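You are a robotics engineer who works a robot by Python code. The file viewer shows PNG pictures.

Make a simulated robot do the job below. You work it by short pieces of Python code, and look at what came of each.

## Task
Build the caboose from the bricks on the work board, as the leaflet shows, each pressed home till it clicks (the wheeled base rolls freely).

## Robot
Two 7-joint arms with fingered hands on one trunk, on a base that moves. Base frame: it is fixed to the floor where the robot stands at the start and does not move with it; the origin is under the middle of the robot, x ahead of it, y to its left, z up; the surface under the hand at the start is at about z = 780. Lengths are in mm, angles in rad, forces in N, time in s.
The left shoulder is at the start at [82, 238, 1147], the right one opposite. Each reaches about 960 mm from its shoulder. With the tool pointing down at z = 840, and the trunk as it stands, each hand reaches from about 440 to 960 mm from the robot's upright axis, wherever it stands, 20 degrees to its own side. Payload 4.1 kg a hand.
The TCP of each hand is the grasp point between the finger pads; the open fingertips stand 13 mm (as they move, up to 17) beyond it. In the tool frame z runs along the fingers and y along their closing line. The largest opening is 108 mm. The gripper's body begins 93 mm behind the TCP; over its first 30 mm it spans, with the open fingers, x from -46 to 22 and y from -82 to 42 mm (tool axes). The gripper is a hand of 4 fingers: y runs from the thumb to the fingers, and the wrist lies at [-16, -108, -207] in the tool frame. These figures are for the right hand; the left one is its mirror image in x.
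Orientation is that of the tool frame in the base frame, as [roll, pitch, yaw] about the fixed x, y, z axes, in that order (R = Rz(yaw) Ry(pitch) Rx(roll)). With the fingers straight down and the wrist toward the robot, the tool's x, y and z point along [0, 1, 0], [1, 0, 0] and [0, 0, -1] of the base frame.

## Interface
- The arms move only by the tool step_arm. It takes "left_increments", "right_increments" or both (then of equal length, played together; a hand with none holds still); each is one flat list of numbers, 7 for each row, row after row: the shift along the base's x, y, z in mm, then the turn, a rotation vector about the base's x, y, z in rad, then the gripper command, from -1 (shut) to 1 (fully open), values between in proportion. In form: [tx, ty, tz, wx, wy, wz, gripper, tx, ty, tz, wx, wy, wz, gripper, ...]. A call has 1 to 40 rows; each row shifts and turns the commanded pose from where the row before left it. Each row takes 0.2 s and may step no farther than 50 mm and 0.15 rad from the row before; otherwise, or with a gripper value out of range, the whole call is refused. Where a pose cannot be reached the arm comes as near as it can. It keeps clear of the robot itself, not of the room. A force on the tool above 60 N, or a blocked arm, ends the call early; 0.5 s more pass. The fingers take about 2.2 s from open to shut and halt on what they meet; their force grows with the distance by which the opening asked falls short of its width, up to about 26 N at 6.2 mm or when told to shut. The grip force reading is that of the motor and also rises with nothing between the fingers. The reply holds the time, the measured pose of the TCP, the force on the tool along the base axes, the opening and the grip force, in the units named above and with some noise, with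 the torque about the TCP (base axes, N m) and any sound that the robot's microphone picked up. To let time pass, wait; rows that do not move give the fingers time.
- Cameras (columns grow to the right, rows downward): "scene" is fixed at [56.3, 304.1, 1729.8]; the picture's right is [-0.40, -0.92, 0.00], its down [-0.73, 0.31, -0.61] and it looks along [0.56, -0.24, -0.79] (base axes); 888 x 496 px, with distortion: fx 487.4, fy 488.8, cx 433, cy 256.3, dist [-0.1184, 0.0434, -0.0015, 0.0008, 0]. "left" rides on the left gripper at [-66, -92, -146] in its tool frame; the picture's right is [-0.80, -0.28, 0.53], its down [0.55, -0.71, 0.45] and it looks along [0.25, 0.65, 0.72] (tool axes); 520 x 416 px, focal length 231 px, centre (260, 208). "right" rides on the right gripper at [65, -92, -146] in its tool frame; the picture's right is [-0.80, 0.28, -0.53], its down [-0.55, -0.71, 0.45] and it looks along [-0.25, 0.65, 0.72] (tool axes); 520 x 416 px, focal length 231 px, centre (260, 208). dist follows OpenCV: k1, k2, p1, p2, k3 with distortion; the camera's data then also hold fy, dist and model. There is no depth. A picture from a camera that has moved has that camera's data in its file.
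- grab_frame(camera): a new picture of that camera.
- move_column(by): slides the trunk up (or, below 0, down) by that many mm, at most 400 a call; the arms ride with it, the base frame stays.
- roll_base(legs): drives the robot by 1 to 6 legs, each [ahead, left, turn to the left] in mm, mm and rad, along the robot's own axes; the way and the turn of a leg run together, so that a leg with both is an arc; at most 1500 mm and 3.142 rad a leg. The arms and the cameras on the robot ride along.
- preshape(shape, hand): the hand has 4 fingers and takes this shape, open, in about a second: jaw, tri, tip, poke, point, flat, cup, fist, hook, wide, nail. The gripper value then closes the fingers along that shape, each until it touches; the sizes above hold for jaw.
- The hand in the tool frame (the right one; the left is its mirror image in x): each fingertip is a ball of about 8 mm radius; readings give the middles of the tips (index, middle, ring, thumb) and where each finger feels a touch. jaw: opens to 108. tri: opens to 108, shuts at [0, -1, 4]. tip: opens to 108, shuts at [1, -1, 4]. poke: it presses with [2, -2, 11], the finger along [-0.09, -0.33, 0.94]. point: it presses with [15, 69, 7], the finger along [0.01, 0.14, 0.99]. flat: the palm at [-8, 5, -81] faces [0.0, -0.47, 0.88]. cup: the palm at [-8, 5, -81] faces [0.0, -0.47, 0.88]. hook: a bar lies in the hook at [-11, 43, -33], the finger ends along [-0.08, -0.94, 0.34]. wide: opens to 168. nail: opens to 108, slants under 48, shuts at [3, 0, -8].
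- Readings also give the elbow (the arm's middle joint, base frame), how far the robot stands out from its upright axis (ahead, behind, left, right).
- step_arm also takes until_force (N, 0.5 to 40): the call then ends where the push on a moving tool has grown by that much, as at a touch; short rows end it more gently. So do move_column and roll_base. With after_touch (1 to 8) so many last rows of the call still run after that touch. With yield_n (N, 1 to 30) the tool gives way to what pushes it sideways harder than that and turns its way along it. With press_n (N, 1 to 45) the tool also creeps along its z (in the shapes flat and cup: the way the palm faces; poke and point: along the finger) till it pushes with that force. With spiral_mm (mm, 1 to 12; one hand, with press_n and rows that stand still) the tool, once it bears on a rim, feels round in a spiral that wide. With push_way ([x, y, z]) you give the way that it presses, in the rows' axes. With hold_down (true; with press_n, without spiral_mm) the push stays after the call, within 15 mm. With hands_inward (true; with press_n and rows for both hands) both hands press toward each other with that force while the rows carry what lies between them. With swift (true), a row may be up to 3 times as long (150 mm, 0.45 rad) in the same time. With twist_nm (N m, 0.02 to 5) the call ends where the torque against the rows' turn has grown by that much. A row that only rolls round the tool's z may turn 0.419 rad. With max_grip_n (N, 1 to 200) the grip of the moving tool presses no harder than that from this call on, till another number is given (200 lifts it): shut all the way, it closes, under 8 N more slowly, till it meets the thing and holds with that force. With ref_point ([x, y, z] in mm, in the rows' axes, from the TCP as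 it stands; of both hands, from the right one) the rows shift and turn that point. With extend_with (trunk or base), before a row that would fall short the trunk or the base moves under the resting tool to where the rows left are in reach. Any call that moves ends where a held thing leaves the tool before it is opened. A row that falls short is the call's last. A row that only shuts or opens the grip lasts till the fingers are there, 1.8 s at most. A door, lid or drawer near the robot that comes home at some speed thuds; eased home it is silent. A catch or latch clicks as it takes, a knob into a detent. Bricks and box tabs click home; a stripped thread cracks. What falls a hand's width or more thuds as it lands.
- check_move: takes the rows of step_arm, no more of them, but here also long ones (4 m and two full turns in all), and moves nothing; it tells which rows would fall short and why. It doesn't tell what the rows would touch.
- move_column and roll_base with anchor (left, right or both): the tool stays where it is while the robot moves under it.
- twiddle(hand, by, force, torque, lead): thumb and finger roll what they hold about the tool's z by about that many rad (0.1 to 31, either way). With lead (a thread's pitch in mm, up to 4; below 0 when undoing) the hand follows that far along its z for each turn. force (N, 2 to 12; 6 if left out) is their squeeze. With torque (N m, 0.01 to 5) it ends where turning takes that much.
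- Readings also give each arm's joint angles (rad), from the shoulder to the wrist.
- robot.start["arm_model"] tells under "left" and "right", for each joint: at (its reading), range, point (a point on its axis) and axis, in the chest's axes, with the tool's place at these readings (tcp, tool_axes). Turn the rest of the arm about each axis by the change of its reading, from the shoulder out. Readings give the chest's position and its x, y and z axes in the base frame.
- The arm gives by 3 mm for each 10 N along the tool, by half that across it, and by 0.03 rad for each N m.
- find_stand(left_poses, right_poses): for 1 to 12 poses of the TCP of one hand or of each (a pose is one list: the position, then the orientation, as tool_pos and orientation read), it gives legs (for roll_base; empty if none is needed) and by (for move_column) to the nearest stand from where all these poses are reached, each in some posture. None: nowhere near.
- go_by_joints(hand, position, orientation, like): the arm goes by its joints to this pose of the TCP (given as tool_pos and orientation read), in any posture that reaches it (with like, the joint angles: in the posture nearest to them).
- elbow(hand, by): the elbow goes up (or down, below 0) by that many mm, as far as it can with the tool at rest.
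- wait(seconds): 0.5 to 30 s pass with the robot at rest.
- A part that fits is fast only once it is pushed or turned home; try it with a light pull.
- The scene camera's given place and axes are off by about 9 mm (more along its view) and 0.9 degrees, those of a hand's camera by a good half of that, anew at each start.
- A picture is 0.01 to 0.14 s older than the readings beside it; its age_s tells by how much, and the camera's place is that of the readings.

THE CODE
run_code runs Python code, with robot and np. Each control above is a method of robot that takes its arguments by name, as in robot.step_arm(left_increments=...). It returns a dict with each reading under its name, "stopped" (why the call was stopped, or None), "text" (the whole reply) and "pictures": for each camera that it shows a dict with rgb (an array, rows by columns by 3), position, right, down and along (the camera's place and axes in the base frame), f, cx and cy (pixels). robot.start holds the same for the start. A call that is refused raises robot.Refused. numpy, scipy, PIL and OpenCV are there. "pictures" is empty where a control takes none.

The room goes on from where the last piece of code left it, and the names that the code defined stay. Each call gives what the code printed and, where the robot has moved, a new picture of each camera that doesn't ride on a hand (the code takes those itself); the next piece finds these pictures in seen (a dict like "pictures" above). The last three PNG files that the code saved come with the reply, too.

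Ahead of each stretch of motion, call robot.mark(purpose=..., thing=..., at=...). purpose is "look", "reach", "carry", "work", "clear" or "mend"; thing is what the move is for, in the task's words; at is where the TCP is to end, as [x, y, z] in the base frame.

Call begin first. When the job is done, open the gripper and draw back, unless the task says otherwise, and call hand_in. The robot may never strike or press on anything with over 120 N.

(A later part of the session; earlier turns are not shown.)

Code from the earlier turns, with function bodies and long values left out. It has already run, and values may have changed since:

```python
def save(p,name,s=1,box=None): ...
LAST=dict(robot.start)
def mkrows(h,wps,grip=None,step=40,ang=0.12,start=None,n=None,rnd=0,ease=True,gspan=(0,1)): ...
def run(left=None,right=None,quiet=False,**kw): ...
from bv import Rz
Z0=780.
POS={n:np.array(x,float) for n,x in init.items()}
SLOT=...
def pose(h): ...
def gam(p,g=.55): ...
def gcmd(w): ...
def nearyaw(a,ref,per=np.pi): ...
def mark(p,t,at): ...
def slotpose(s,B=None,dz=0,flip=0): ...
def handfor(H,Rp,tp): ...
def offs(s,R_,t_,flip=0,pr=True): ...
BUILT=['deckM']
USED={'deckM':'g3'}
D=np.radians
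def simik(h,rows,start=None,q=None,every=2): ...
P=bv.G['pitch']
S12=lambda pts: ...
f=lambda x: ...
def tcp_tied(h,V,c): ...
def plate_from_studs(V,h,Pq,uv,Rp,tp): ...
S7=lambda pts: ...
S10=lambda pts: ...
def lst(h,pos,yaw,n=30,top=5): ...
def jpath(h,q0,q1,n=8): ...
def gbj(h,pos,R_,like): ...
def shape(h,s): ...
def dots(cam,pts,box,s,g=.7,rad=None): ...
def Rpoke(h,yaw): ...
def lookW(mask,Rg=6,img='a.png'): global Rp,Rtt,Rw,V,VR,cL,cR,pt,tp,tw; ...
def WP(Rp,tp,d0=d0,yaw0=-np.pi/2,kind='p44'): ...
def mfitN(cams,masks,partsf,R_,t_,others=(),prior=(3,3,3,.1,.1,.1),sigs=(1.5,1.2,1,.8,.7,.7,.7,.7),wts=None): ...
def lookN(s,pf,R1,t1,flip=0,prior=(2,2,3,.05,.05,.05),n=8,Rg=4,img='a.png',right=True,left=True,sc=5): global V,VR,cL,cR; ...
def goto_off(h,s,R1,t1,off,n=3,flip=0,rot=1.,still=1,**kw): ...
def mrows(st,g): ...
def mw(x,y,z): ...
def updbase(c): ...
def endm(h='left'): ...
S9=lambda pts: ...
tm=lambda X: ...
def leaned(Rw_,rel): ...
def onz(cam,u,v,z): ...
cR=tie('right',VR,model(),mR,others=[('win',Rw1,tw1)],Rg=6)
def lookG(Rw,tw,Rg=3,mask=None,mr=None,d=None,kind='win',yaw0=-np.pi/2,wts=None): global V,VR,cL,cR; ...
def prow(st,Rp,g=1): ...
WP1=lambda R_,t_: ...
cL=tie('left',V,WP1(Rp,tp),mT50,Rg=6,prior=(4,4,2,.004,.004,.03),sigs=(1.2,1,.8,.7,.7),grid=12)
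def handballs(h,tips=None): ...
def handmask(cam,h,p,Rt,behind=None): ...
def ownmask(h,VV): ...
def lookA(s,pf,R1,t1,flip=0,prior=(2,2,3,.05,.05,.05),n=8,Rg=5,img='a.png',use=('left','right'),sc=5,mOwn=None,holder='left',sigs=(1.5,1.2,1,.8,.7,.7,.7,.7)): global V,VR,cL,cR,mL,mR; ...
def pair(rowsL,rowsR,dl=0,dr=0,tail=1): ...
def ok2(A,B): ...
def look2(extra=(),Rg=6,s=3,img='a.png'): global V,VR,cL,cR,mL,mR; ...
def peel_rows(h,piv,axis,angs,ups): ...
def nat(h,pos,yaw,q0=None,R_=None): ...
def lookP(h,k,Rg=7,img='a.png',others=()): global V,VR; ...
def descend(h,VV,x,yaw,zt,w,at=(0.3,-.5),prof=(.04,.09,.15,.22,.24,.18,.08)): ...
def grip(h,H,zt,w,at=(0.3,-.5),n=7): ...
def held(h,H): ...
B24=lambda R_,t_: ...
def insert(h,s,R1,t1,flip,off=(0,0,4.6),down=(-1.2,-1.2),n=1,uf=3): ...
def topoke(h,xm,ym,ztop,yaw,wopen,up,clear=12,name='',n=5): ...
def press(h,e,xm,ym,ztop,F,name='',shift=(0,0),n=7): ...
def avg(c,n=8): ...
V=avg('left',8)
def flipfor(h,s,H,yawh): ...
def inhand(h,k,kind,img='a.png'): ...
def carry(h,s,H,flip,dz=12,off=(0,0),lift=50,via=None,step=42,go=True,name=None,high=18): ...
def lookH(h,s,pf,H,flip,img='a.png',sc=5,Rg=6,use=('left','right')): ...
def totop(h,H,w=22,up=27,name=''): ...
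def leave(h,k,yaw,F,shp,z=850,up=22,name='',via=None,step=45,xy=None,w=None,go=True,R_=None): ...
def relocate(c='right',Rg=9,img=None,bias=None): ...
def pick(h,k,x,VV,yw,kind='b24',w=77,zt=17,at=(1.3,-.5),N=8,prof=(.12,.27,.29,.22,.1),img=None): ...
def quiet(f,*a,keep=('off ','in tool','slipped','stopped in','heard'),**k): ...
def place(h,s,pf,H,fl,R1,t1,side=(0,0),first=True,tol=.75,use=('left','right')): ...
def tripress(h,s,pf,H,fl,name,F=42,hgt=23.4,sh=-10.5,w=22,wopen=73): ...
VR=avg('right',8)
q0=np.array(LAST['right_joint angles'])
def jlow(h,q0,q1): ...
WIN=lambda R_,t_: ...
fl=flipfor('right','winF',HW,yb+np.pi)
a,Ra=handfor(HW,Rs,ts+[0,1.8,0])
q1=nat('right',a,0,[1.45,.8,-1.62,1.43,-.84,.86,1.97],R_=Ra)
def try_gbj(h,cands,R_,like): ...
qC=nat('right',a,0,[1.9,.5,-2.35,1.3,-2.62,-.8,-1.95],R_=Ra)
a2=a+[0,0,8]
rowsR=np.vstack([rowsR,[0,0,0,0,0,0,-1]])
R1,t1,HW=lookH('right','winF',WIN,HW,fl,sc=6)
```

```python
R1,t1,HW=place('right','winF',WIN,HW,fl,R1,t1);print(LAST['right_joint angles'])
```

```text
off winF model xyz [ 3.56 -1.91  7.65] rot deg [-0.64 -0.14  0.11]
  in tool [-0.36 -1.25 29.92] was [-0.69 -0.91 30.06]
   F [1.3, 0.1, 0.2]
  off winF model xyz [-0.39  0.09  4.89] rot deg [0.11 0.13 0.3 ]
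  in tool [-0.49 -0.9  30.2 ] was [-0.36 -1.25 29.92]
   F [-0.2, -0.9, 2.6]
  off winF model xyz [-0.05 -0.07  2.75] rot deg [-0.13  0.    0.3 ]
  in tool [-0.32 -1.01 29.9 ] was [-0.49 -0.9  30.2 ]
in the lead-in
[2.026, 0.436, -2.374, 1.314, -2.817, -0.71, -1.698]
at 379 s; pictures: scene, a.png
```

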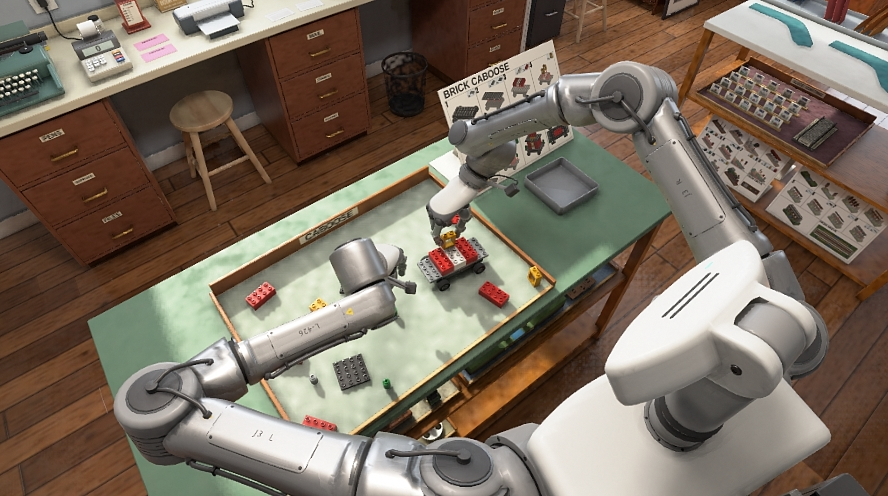

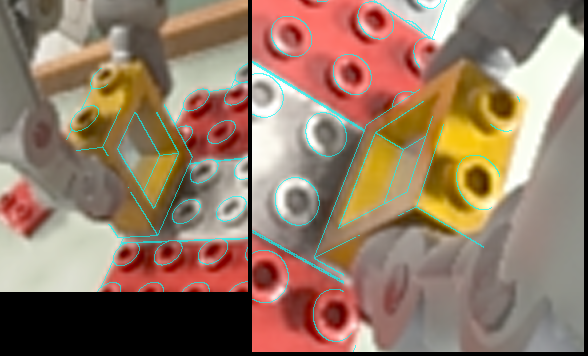

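```python
def tippress(h,s,pf,H,fl,name,F=18,hgt=42.6,w=24,wopen=43,fwd=-1.,force=False):
    p,Rt=pose(h);yb_=w/2+7;dv=Rt@[H[1][0],H[1][1]+fwd-yb_,0];g=gcmd(wopen)
    up=hgt+4+14.5-H[1][2];mark('work',name,p+dv+[0,0,up-7])
    rows=[[0,0,0,0,0,0,g],[0,0,up*.35,0,0,0,g],[0,0,up*.45,0,0,0,g],[0,0,up*.2,0,0,0,g],np.r_[dv*.55,0,0,0,gcmd(w)],np.r_[dv*.45,0,0,0,gcmd(w)],[0,0,0,0,0,0,gcmd(w)]]
    r=run(**{h:rows},max_grip_n=12,quiet=True)
    R1,t1=quiet(lookA,s,pf,*slotpose(s,dz=3.,flip=fl),flip=fl,img='a.png',holder=h,sc=4)
    pt,Rtt=tcp_tied(h,V if h=='left' else VR,cL if h=='left' else cR);tip=np.array(LAST[h+'_fingertips'][0])@Rtt.T+pt;top=t1+R1@[0,0,hgt]
    e=top+Rtt[:,1]*fwd-tip;print('  to go',e.round(1),'w',LAST[h+'_grip_width'])
    d,a=offs(s,R1,t1,fl,pr=False);assert d[2]<4 and np.abs(d[:2]).max()<1.2,'not seated';assert np.abs(e[:2]).max()<5
    g=gcmd(w);r=run(**{h:[np.r_[e[:2],min(0,e[2]+11.5),0,0,0,g],[0,0,0,0,0,0,g]]},quiet=True)
    r=run(**{h:[[0,0,0,0,0,0,g]]*6},press_n=F,push_way=[0,0,-1],quiet=True);print('  F',r[h+'_wrist_force'],'T',r[h+'_ft_torque'],'heard',r.get('heard'),r['stopped'],r.get(h+'_touch'))
    R1,t1=quiet(lookA,s,pf,*slotpose(s,dz=.3,flip=fl),flip=fl,img='a.png',Rg=8,holder=h,sc=4);return r
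r=tippress('right','winF',WIN,HW,fl,'window onto the white brick')
```

```text
off winF model xyz [-0.15  0.01  3.05] rot deg [0.79 0.18 0.19]
  to go [ -0.4  -0.6 -13.3] w 23.6
  F [-0.5, 0.3, 19.8] T [0.32, 0.07, 0.05] heard click None [[1.6, 19.8, 11.1], None, None, None]
  off winF model xyz [0.03 0.01 0.07] rot deg [ 0.02 -0.19 -0.32]
at 384 s; pictures: scene, a.png
```

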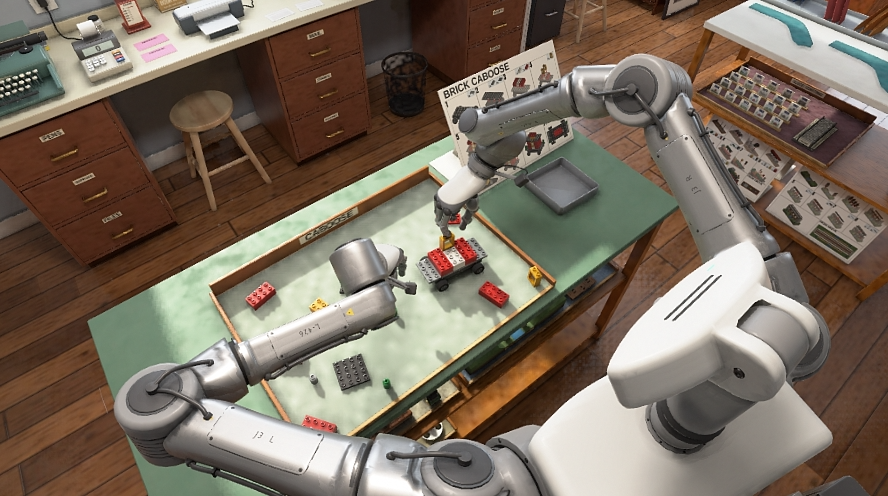

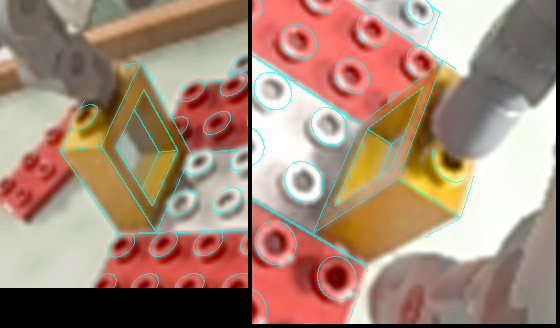

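```python
BUILT.append('winF');USED['winF']='w1'
print(np.degrees(POS['w2'][2]))
leave('right','w2',D(2),20,'tip',z=868,up=20,name='second window',w=52,via=(670,-110,930),step=35)
x,VV=lookP('right','w2');save(gam(VR,.7),'b.png',1.5)
```

```text
-178.1650326643614
rows 16 ok True
  end q [ 2.04  0.89 -2.25  2.25 -2.36  0.87 -1.05] margin 0.27 max step 0.34
t 388.3 stopped: None
  right pos [572.0, -169.7, 870.4] ori [-3.127, -0.003, 1.603] F [0.2, -0.2, -0.9] T [-0.03, 0.02, -0.01] w 50.5 gf 0.2
   right joints allow a turn about the tool's z of : [5.411, -1.92]
  q [1.998, 0.941, -2.183, 2.244, -2.318, 0.895, -1.129]
   w2 [ 575.67 -170.15] -180.3 coarse [ 0. -2.] 0.60/0.21 sc 23 in tool [-0.6   4.08 81.16]
at 388 s; pictures: scene, a.png, b.png
```

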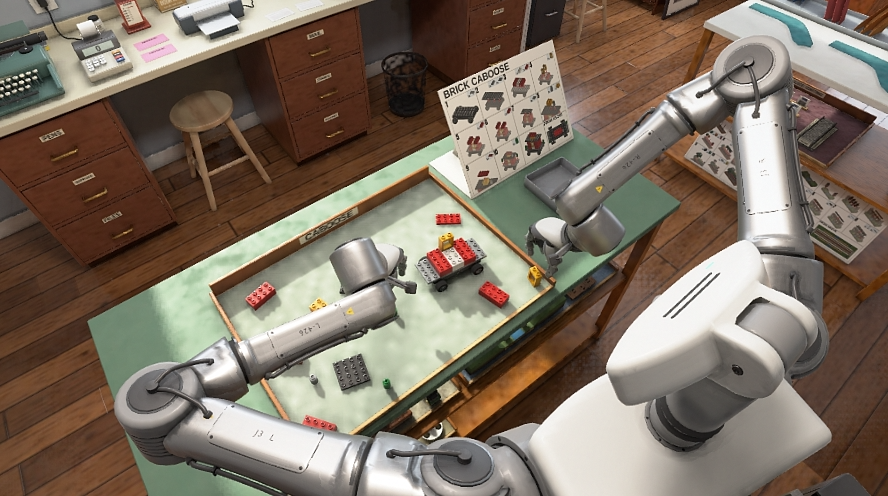

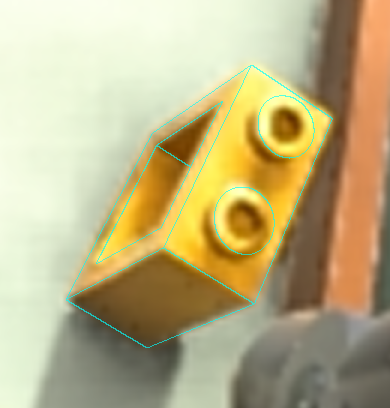

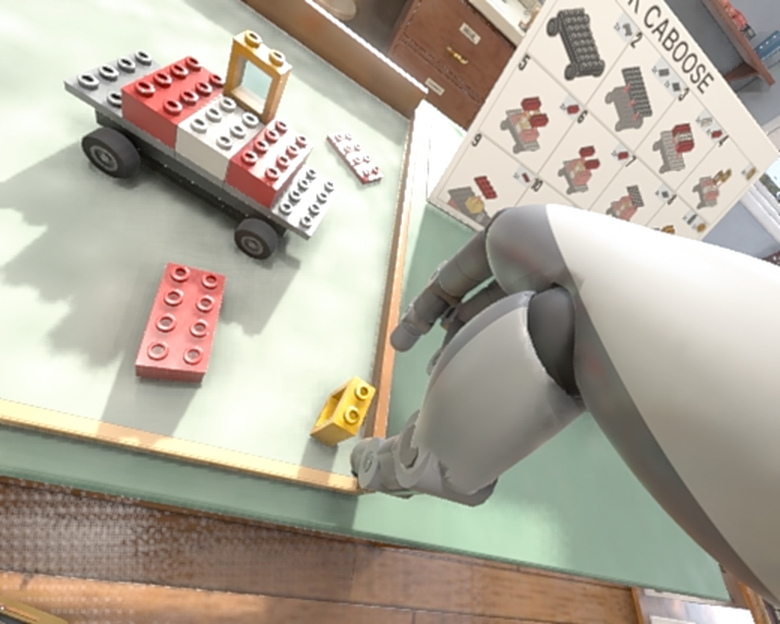

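```python
HW,R1,t1=pick('right','w2',x,VV,nearyaw(x[2],0,np.pi),kind='win',w=45,zt=29,at=(.2,-.7),N=7,prof=(.1,.24,.28,.24,.14),img='b.png')
quiet(relocate,'left',keep=('base',));yb=POS['base'][2]
fl=flipfor('right','winN',HW,yb+np.pi);print(fl,LAST['right_grip_width'])
assert 24<LAST['right_grip_width']<33
rows=carry('right','winN',HW,fl,dz=22,off=(0,-3),lift=70,go=False,via=(620,-105,925),step=32);print(rows[:,:3].round().tolist())
```

```text
yaw -0.3
   w2 [ 575.04 -171.06] -179.8 coarse [1. 1.] 0.51/0.25 sc 22 in tool [ 0.29 -0.5  31.98]
  mfit d [-0.59  0.18  0.59 -0.17  0.34 -0.24] sd [0.23 0.15 0.28 0.22 0.28 0.23] sc [21] last 0.14
  world [ 574.45 -170.88  789.56] [  0.17  -0.34 180.  ] in tool [ 0.47 -1.1  31.4 ] tilt about tool x,y [-0.08 -0.33]
t 392.3 stopped: None
  right pos [575.3, -171.4, 820.3] ori [-3.135, -0.003, 1.576] F [-0.2, -0.3, 0.0] T [-0.01, 0.02, -0.03] w 28.9 gf 7.0
   left_mean force : [0.11, 0.11, -0.24]
   right_mean force : [0.13, -0.03, 0.48]
   right_touch : [[0.2, 15.9, 4.7], None, None, [-0.5, -15.8, 3.4]]
   right joints allow a turn about the tool's z of : [5.411, -2.094]
[[0.5, 21.4, 4.2], [-9.6, -4.2, -56.4], [-27.2, -6.4, -65.5], [-1.0, -20.8, 2.9]]
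   w2 [ 576.67 -170.45] -179.1 coarse [ 0. -2.] 0.45/0.29 sc 23 in tool [ 0.85  1.42 29.35]
  mfit d [-0.56 -0.05 -0.03 -0.25  0.85 -0.24] sd [0.25 0.16 0.33 0.26 0.31 0.3 ] sc [22] last 0.09
  world [ 576.1  -170.5   788.94] [   0.24   -0.85 -179.36] in tool [ 0.8   0.86 29.38] tilt about tool x,y [ 0.59 -0.47]
  base [686.52  -7.72] -83.6
  base [686.5   -7.71] -83.6
0 28.9
yaw 0.0 -> 96.0 rows 20 ok True
  end q [ 2.12  0.49 -2.39  1.52 -2.76 -0.63 -1.72] margin 0.10 max step 0.29
[[0.0, 0.0, 7.0], [1.0, 1.0, 20.0], [2.0, 3.0, 22.0], [4.0, 7.0, 15.0], [6.0, 9.0, 8.0], [6.0, 9.0, 7.0], [6.0, 9.0, 7.0], [6.0, 9.0, 7.0], [6.0, 9.0, 7.0], [6.0, 10.0, 5.0], [6.0, 12.0, 1.0], [5.0, 12.0, -1.0], [5.0, 12.0, -1.0], [5.0, 12.0, -1.0], [5.0, 12.0, -1.0], [5.0, 12.0, -3.0], [5.0, 11.0, -7.0], [3.0, 5.0, -7.0], [1.0, 2.0, -3.0], [0.0, 0.0, 0.0]]
at 392 s; pictures: scene, b.png
```

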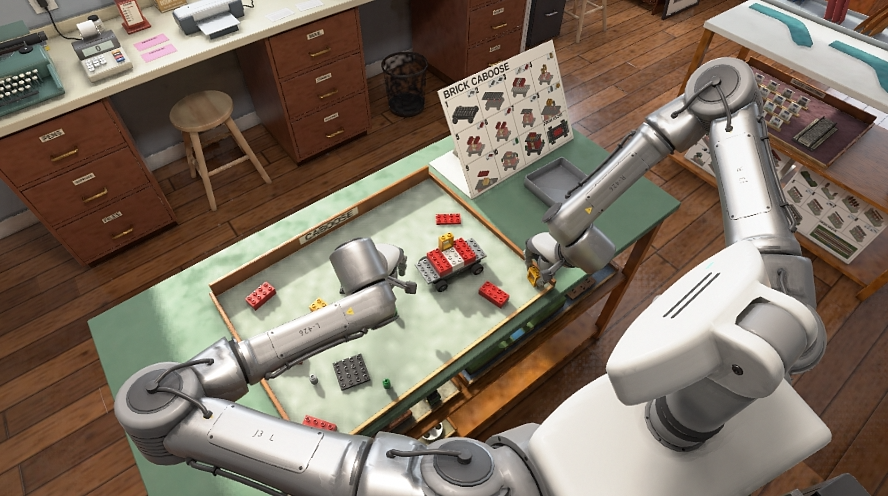

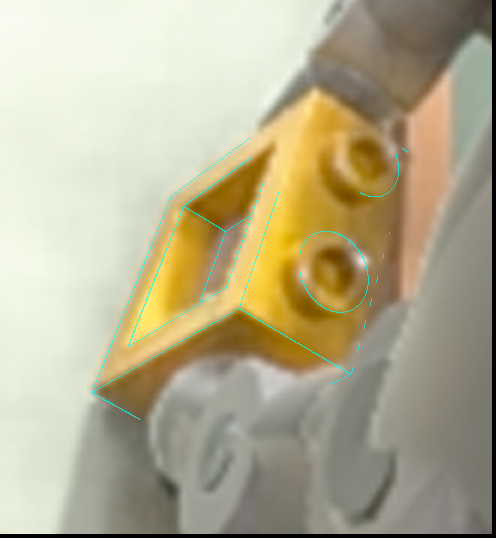

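```python
carry('right','winN',HW,fl,dz=22,off=(0,-3),lift=70,via=(620,-105,925),step=32,name='second window to the near side of the white brick')
R1,t1,HW=lookH('right','winN',WIN,HW,fl,sc=5)
```

```text
yaw 0.0 -> 96.0 rows 20 ok True
  end q [ 2.12  0.49 -2.39  1.52 -2.76 -0.63 -1.72] margin 0.10 max step 0.29
t 396.8 stopped: None
  right pos [660.5, -10.3, 898.6] ori [3.126, -0.01, -3.046] F [0.4, -0.1, -0.1] T [0.01, 0.0, 0.01] w 30.6 gf 7.4
   right_touch : [[0.6, 14.9, 4.1], None, None, [-1.7, -15.8, 2.6]]
   right joints allow a turn about the tool's z of : [6.283, -1.047]
  q [2.147, 0.433, -2.471, 1.48, -2.608, -0.682, -1.829]
  tie right [ 0.32  0.14  1.23 -0.11 -0.11 -0.21] sc 25 coarse [1. 0.] 0.61/0.20
  tie left [ 0.15 -0.13 -0.1  -0.05  0.06  0.03] sc 19 coarse [0. 0.] 0.59/0.21
  tie right [ 0.3   0.14  1.23 -0.14 -0.09 -0.21] sc 25 coarse [1. 0.] 0.61/0.20
  mfit d [-0.93 -0.86  1.24  1.12  0.85  1.18] sd [0.1  0.14 0.09 0.21 0.2  0.25] sc [16, 19] last 0.04
  off winN model xyz [-0.12 -2.82 21.78] rot deg [-0.87  1.61  0.95]
  in tool [ 1.83  0.13 28.12] was [ 0.8   0.86 29.38]
at 397 s; pictures: scene, a.png
```

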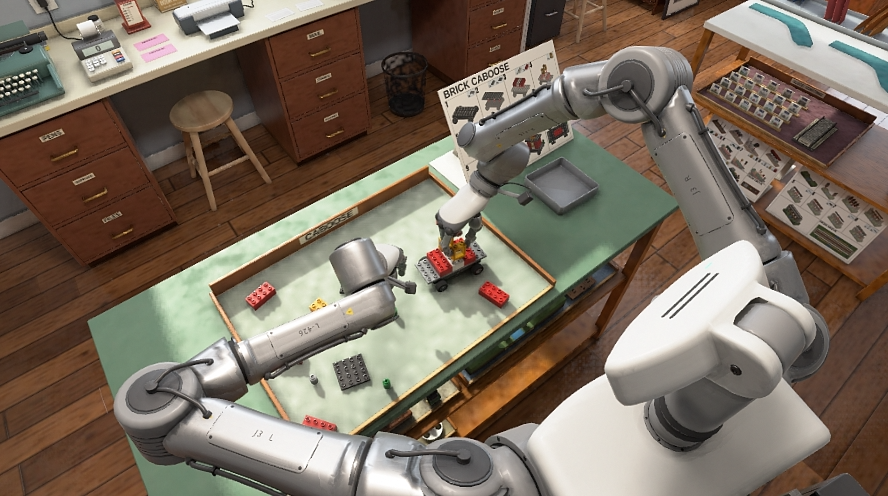

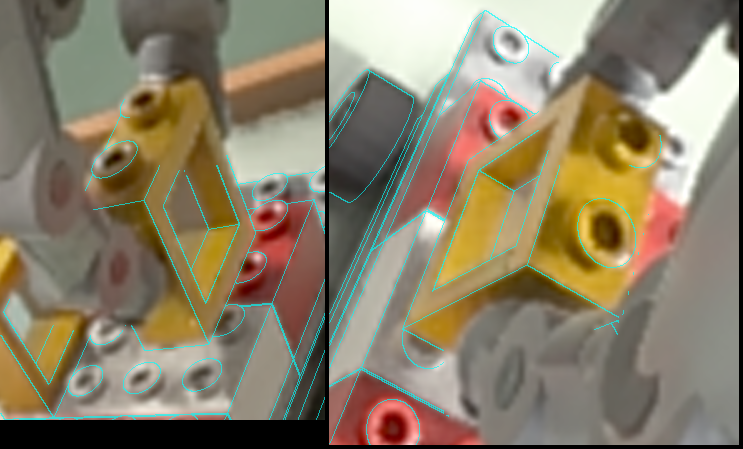

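```python
R1,t1,HW=place('right','winN',WIN,HW,fl,R1,t1)
d,a_=offs('winN',R1,t1,fl,pr=False)
if d[2]<3.7 and np.abs(d[:2]).max()<.8: r=tippress('right','winN',WIN,HW,fl,'second window onto the white brick')
```

```text
off winN model xyz [-0.39  0.02  7.49] rot deg [-0.67 -0.8   0.05]
  in tool [ 1.79  0.27 29.14] was [ 1.83  0.13 28.12]
   F [0.9, 0.4, 2.7]
  off winN model xyz [ 0.09 -0.25  2.98] rot deg [ 1.21 -0.22 -0.11]
  in tool [ 1.28 -0.16 28.13] was [ 1.79  0.27 29.14]
in the lead-in
  off winN model xyz [ 0.29 -0.35  3.01] rot deg [ 1.38 -0.67 -0.5 ]
  to go [ -1.9   0.9 -13.1] w 26.3
  F [-0.3, -0.1, 19.9] T [0.4, 0.05, -0.04] heard click None [[2.0, 19.3, 12.6], None, None, None]
  off winN model xyz [ 0.27 -0.27  0.3 ] rot deg [ 0.55 -0.7  -0.56]
at 406 s; pictures: scene, a.png
```

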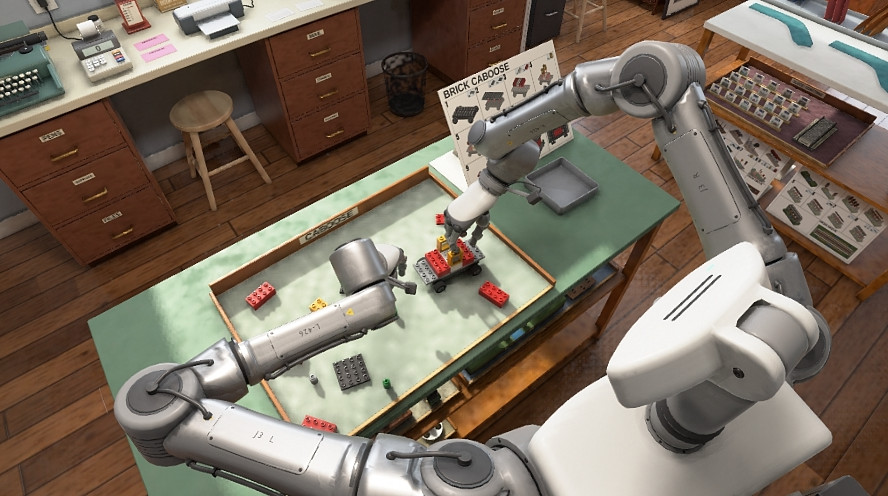

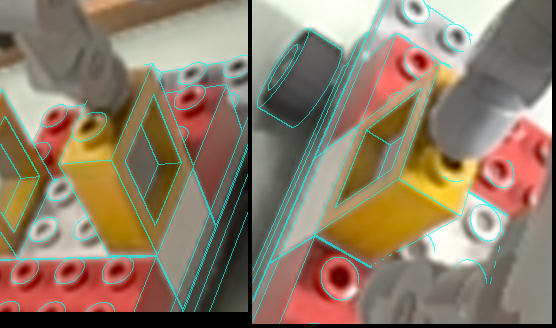

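```python
BUILT.append('winN');USED['winN']='w2'
leave('right','r3',D(26),20,None,z=862,up=18,name='red 2x4 brick',via=(610,-50,925),step=30,w=50)
shape('right','tri')
x,VV=lookP('right','r3');save(gam(VR,.7),'b.png',1.5);quiet(relocate,'left',keep=('base',))
print(tm(np.r_[x[:2],Z0]))
```

```text
rows 12 ok True
  end q [ 2.    0.75 -2.11  2.14 -2.37  0.7  -1.32] margin 0.37 max step 0.20
t 408.6 stopped: None
  right pos [576.5, -64.6, 865.1] ori [-3.124, -0.005, 2.02] F [-0.5, 0.1, -0.7] T [0.02, 0.0, -0.03] w 47.2 gf 0.1
   right joints allow a turn about the tool's z of : [5.76, -2.269]
  q [1.944, 0.796, -2.04, 2.133, -2.293, 0.735, -1.433]
  shape tri [[8.3, 59.2, 4.6], [-10.5, 57.4, 3.8], [-28.1, -7.3, -60.0], [-7.7, -60.8, 1.6]] [576.5, -64.6, 865.1]
   r3 [576.5  -63.01] -154.0 coarse [ 1. -2.] 0.53/0.19 sc 25 in tool [ 0.27  1.51 74.9 ]
  base [685.98  -3.15] -83.7
  base [686.02  -3.18] -83.7
[  47.38 -115.46  -32.51]
at 410 s; pictures: scene, a.png, b.png
```

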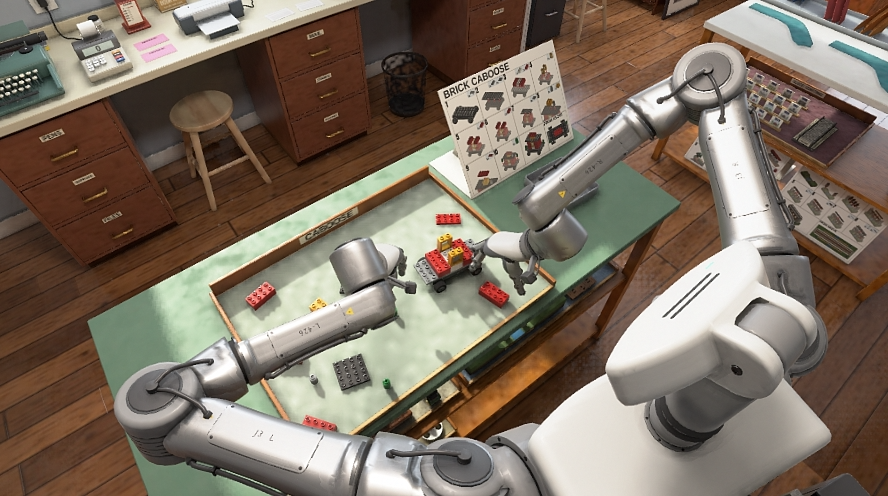

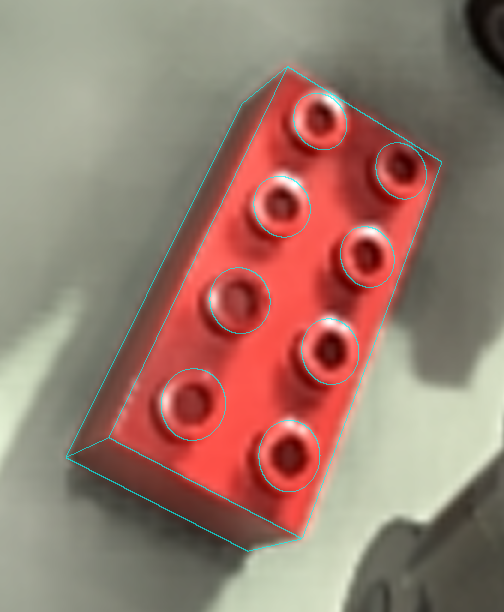

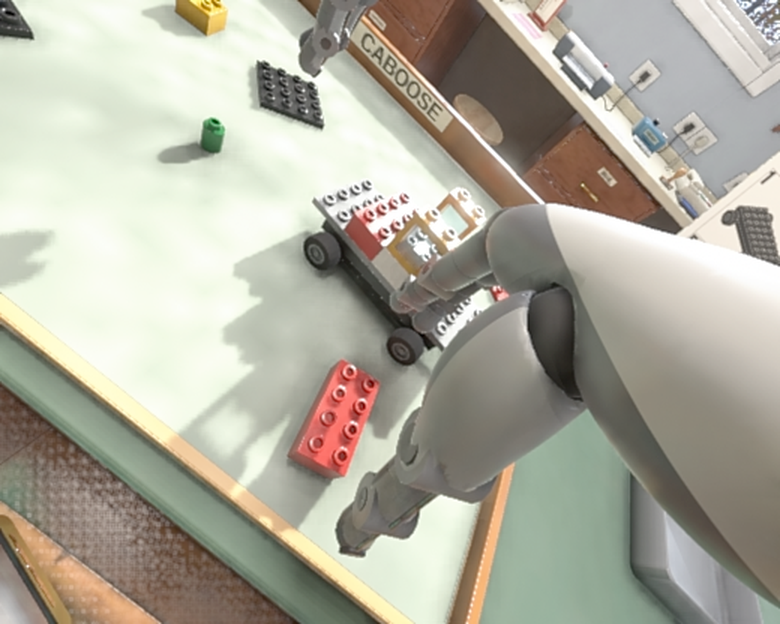

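```python
H,R1,t1=pick('right','r3',x,VV,nearyaw(x[2],D(26),np.pi),w=74,at=(1.3,.8),prof=(.05,.16,.26,.25,.18,.1))
quiet(relocate,'left',keep=('base',));yb=POS['base'][2]
fl=flipfor('right','R2',H,yb+np.pi/2);print(fl,LAST['right_grip_width'])
assert 57<LAST['right_grip_width']<66
rows=carry('right','R2',H,fl,dz=16,off=(8,0),lift=90,go=False,via=(615,-62,900),step=30,high=12);print(rows[:,:3].round().tolist())
```

```text
yaw 26.0
   r3 [575.6 -64.2] -153.9 coarse [0. 2.] 0.46/0.20 sc 16 in tool [-0.84  0.92 17.99]
  mfit d [-0.47  0.07  0.87 -0.16 -0.26  0.07] sd [0.17 0.1  0.17 0.24 0.19 0.14] sc [16] last 0.03
  world [575.13 -64.13 789.85] [   0.26    0.16 -153.82] in tool [-0.57  0.53 17.12] tilt about tool x,y [-0.08 -0.4 ]
t 412.6 stopped: None
  right pos [574.8, -62.9, 807.0] ori [3.14, -0.003, 2.021] F [-0.5, -0.7, 0.2] T [0.0, 0.02, 0.0] w 60.1 gf 7.9
   left_mean force : [-0.08, -0.1, 0.08]
   right_mean force : [-0.09, 0.14, -0.18]
   right_touch : [[9.2, 33.0, 4.5], [-9.3, 33.2, 4.9], None, [-3.8, -31.2, 2.6]]
   right joints allow a turn about the tool's z of : [5.411, -2.269]
[[8.8, 38.4, 5.3], [-8.8, 37.9, 4.5], [-27.6, -7.9, -62.9], [-4.2, -37.5, 3.4]]
   r3 [576.79 -62.81] -153.9 coarse [ 0. -3.] 0.48/0.24 sc 15 in tool [-1.7   1.66 17.49]
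  mfit d [-0.32  0.05  0.74 -0.22 -0.42  0.03] sd [0.19 0.1  0.2  0.25 0.26 0.16] sc [14] last 0.04
  world [576.47 -62.76 789.72] [   0.38    0.28 -153.86] in tool [-1.52  1.39 16.75] tilt about tool x,y [-0.13 -0.53]
  base [686.09  -3.16] -83.6
180 60.1
yaw 26.0 -> 6.0 rows 11 ok True
  end q [ 1.94  0.67 -2.03  1.74 -1.99  0.78 -1.49] margin 0.54 max step 0.10
[[0.0, 0.0, 7.0], [1.0, 0.0, 18.0], [2.0, 0.0, 24.0], [8.0, 0.0, 23.0], [19.0, 1.0, 14.0], [25.0, 4.0, 4.0], [26.0, 7.0, -2.0], [21.0, 6.0, -6.0], [8.0, 2.0, -6.0], [4.0, 1.0, -3.0], [0.0, 0.0, 0.0]]
at 413 s; pictures: scene
```

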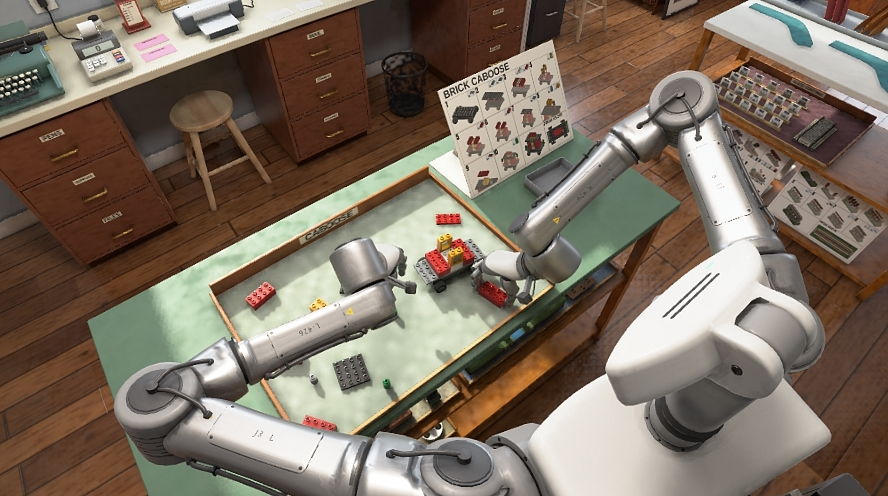

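```python
carry('right','R2',H,fl,dz=16,off=(10,0),lift=90,via=(615,-65,900),step=30,high=12,name='red 2x4 brick to the right of the windows')
R1,t1,H=lookH('right','R2',B24,H,fl,sc=5)
```

```text
yaw 26.0 -> 6.0 rows 11 ok True
  end q [ 1.94  0.67 -2.03  1.74 -1.99  0.78 -1.5 ] margin 0.54 max step 0.10
t 415.2 stopped: None
  right pos [689.5, -44.9, 881.1] ori [-3.138, -0.01, 1.679] F [0.1, 0.0, -0.4] T [0.01, 0.01, 0.02] w 59.3 gf 8.4
   right_touch : [[10.1, 32.6, 4.4], [-9.4, 31.5, 5.0], None, [-3.3, -32.2, 2.9]]
   right joints allow a turn about the tool's z of : [5.76, -0.524]
  q [1.944, 0.674, -2.04, 1.749, -1.997, 0.766, -1.487]
  tie right [-1.09  0.58  0.67  0.26 -0.16 -0.03] sc 23 coarse [-1.  0.] 0.54/0.20
  tie left [-0.22  0.15 -0.85 -0.   -0.01 -0.01] sc 18 coarse [0. 1.] 0.53/0.19
  tie right [-1.09  0.58  0.69  0.26 -0.16 -0.03] sc 23 coarse [-1.  0.] 0.54/0.20
  mfit d [-0.81  0.03 -0.33  0.96  0.37 -0.07] sd [0.11 0.1  0.09 0.23 0.19 0.15] sc [15, 18] last 0.06
  off R2 model xyz [11.69 -1.11 15.43] rot deg [-0.57  0.74  0.09]
  in tool [-1.4   0.59 17.07] was [-1.52  1.39 16.75]
at 415 s; pictures: scene, a.png
```

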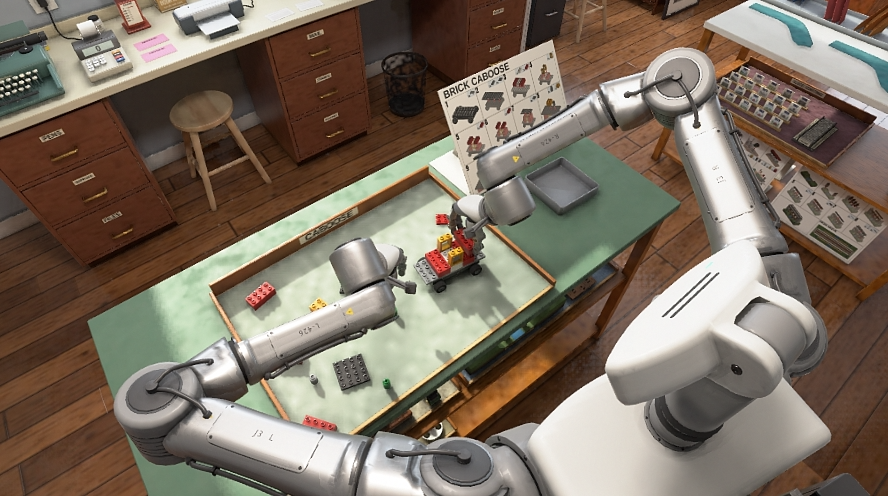

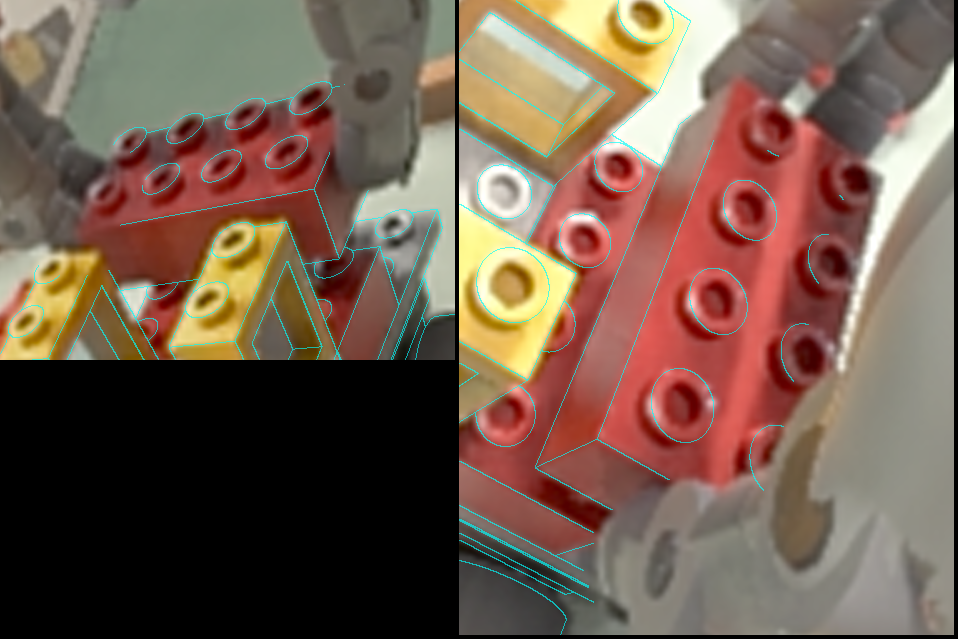

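```python
import inspect
S=robot.grab_frame(camera='scene');print(S.keys())
from PIL import Image
def grabrgb(c): 
    r=robot.grab_frame(camera=c);return r['pictures'][c]['rgb'] if 'pictures' in r else r['rgb']
Image.fromarray(grabrgb('scene')).resize((1776,992),Image.LANCZOS).save('s.png')
Image.fromarray(grabrgb('left')).resize((1040,832),Image.LANCZOS).save('l.png')
Image.fromarray(grabrgb('right')).resize((1040,832),Image.LANCZOS).save('r.png')
import os;print(os.getcwd(),[f for f in os.listdir('.')])
```

```text
dict_keys(['stopped', 'text', 'taken', 'pictures'])
/workdir/runs/start0 ['now.json', '.link', 'r.png', 't.png', '.new', 'a.png', '.mark', 'c.png', 's.png', '.shown', 's2.png', 'z3.png', 'z1.png', 'l.png', 'bv.py', 'printed.txt', '__pycache__', 'left.png', 'pics', 'z2.png', 'b.png', 'right.png']
at 415 s; pictures: s.png, l.png, r.png
```

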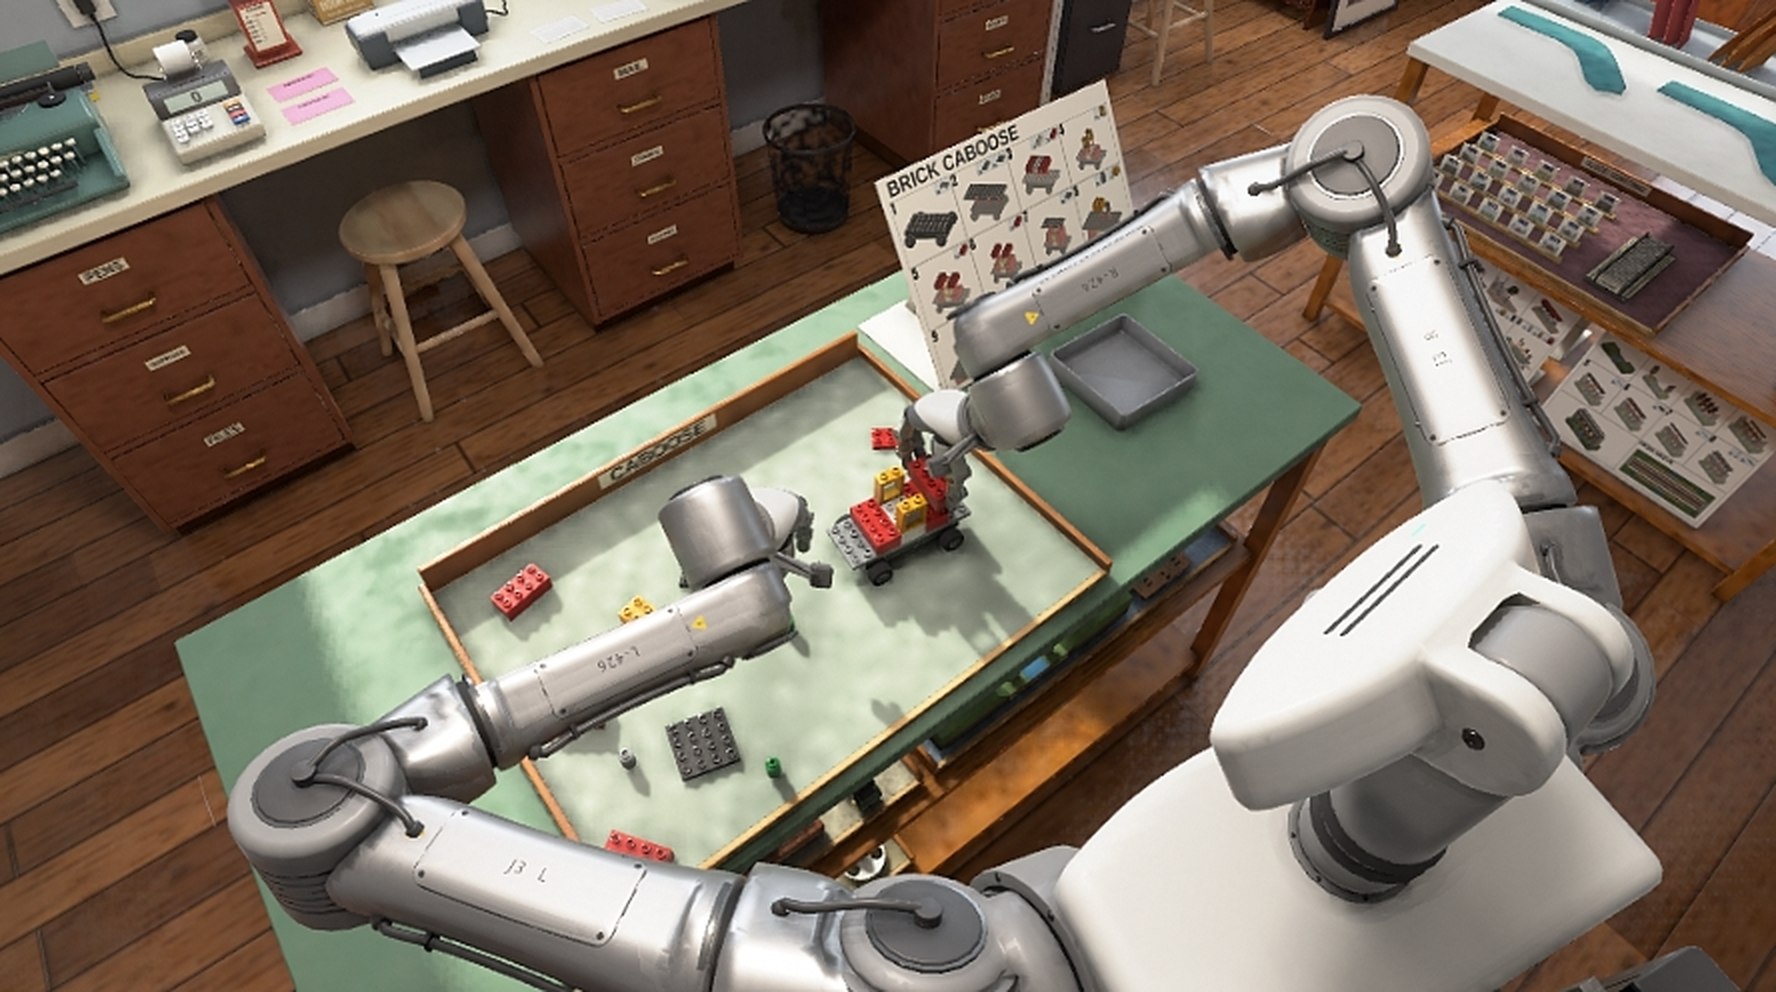

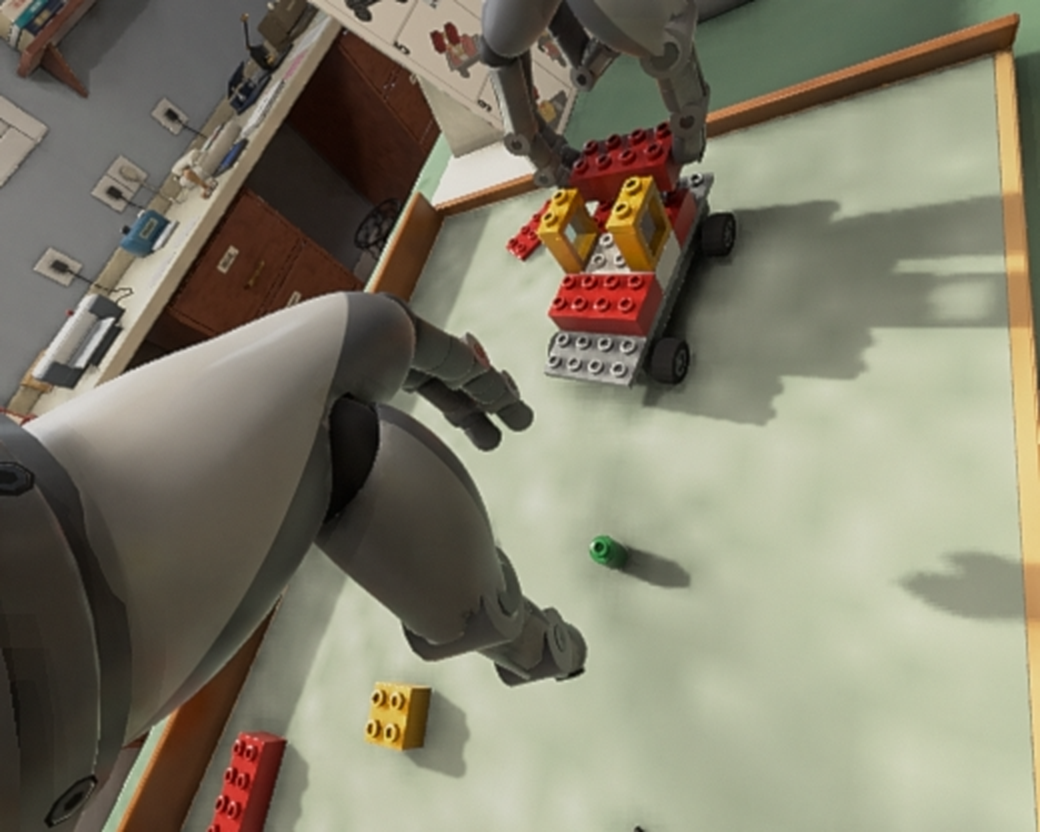

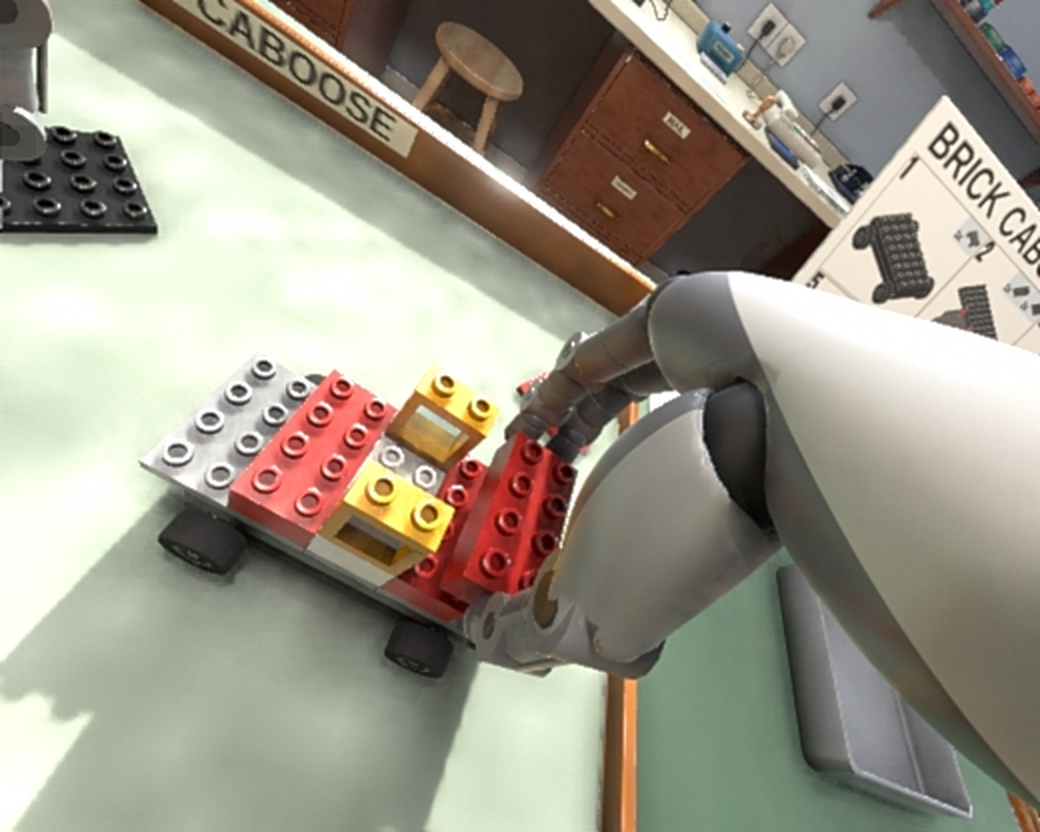

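```python
def tripress(h,s,pf,H,fl,name,F=42,hgt=23.4,sh=-10.5,w=22,wopen=73,sx=0.):
    p,Rt=pose(h);sg=1 if h=='left' else -1;dv=Rt@[H[1][0]-sg*.2,H[1][1]+sh,0]+Rz(POS['base'][2])@[sx,0,0];g=gcmd(wopen)
    up=hgt+4+14.5-H[1][2];mark('work',name,p+dv+[0,0,up-7])
    rows=[[0,0,0,0,0,0,g],[0,0,up*.6,0,0,0,g],[0,0,up*.4,0,0,0,g],np.r_[dv*.6,0,0,0,gcmd(w)],np.r_[dv*.4,0,0,0,gcmd(w)],[0,0,0,0,0,0,gcmd(w)]]
    r=run(**{h:rows},max_grip_n=12,quiet=True)
    R1,t1=quiet(lookA,s,pf,*slotpose(s,dz=3.2,flip=fl),flip=fl,img=None,holder=h)
    pt,Rtt=tcp_tied(h,V if h=='left' else VR,cL if h=='left' else cR);tips=tm(np.array(LAST[h+'_fingertips'])@Rtt.T+pt);mid=tips[:2].mean(0);print('  fingers at',mid.round(1),'w',LAST[h+'_grip_width'],tips.round(1).tolist())
    d,a=offs(s,R1,t1,fl,pr=False);assert d[2]<4 and np.abs(d[:2]).max()<1.2,'not seated'
    e=np.array([SLOT[s][1]*P/16+sx,SLOT[s][2]*P/16+18+sh])-mid[:2];assert np.abs(e).max()<5
    r=run(**{h:mrows([(e[0],e[1],-1)]+[(0,0,0)]*6,gcmd(w))},press_n=F,push_way=[0,0,-1],quiet=True);print('  F',r[h+'_wrist_force'],'T',r[h+'_ft_torque'],'heard',r.get('heard'),r['stopped'])
    R1,t1=quiet(lookA,s,pf,*slotpose(s,dz=.3,flip=fl),flip=fl,img='a.png',Rg=7,holder=h,sc=4);return r
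print(offs('R2',R1,t1,fl))
R1,t1,H=place('right','R2',B24,H,fl,R1,t1,side=(1,0))
```

```text
off R2 model xyz [11.69 -1.11 15.43] rot deg [-0.57  0.74  0.09]
(array([11.69, -1.11, 15.43]), array([-0.01,  0.01,  0.  ]))
  off R2 model xyz [ 1.66 -1.42  8.6 ] rot deg [ 0.09 -0.19  0.3 ]
  in tool [-1.26  0.75 17.34] was [-1.4   0.59 17.07]
   F [-0.4, -0.3, 3.2]
  off R2 model xyz [0.3  0.96 2.5 ] rot deg [0.54 0.76 0.37]
  in tool [-1.32  1.25 17.67] was [-1.26  0.75 17.34]
   stopped in row 2 (right hand) : the force on the tool changed by as much as was asked; the commanded pose now lies on the row's
   F [1.7, -0.4, 1.4]
  off R2 model xyz [0.   0.77 2.51] rot deg [0.13 1.13 0.49]
  in tool [-0.8   1.61 17.72] was [-1.32  1.25 17.67]
in the lead-in
at 418 s; pictures: scene, a.png
```

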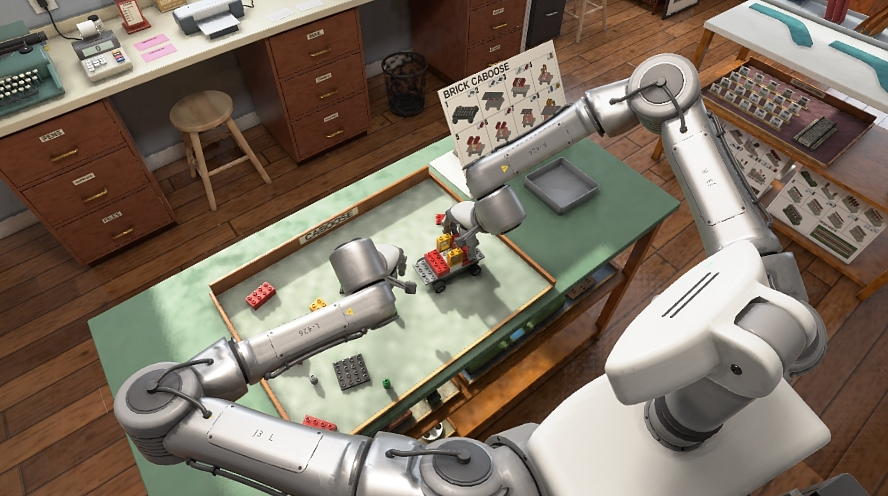

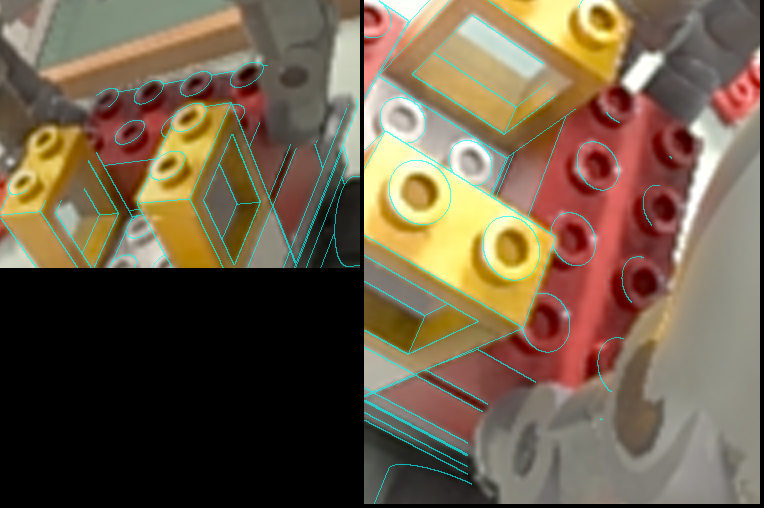

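```python
r=tripress('right','R2',B24,H,fl,'red 2x4 brick, second layer right',sx=3.5)
```

```text
off R2 model xyz [-0.02  0.18  2.85] rot deg [-0.44  0.26 -0.37]
  fingers at [36.  12.1 62.9] w 28.0 [[26.5, 12.0, 63.0], [45.4, 12.2, 62.7], [60.7, -16.1, 128.4], [36.8, -31.3, 65.4]]
  F [4.1, -0.8, 41.7] T [0.46, -0.69, -0.06] heard click None
  off R2 model xyz [ 0.14  0.03 -0.89] rot deg [-1.04  1.07 -0.31]
at 423 s; pictures: scene, a.png
```

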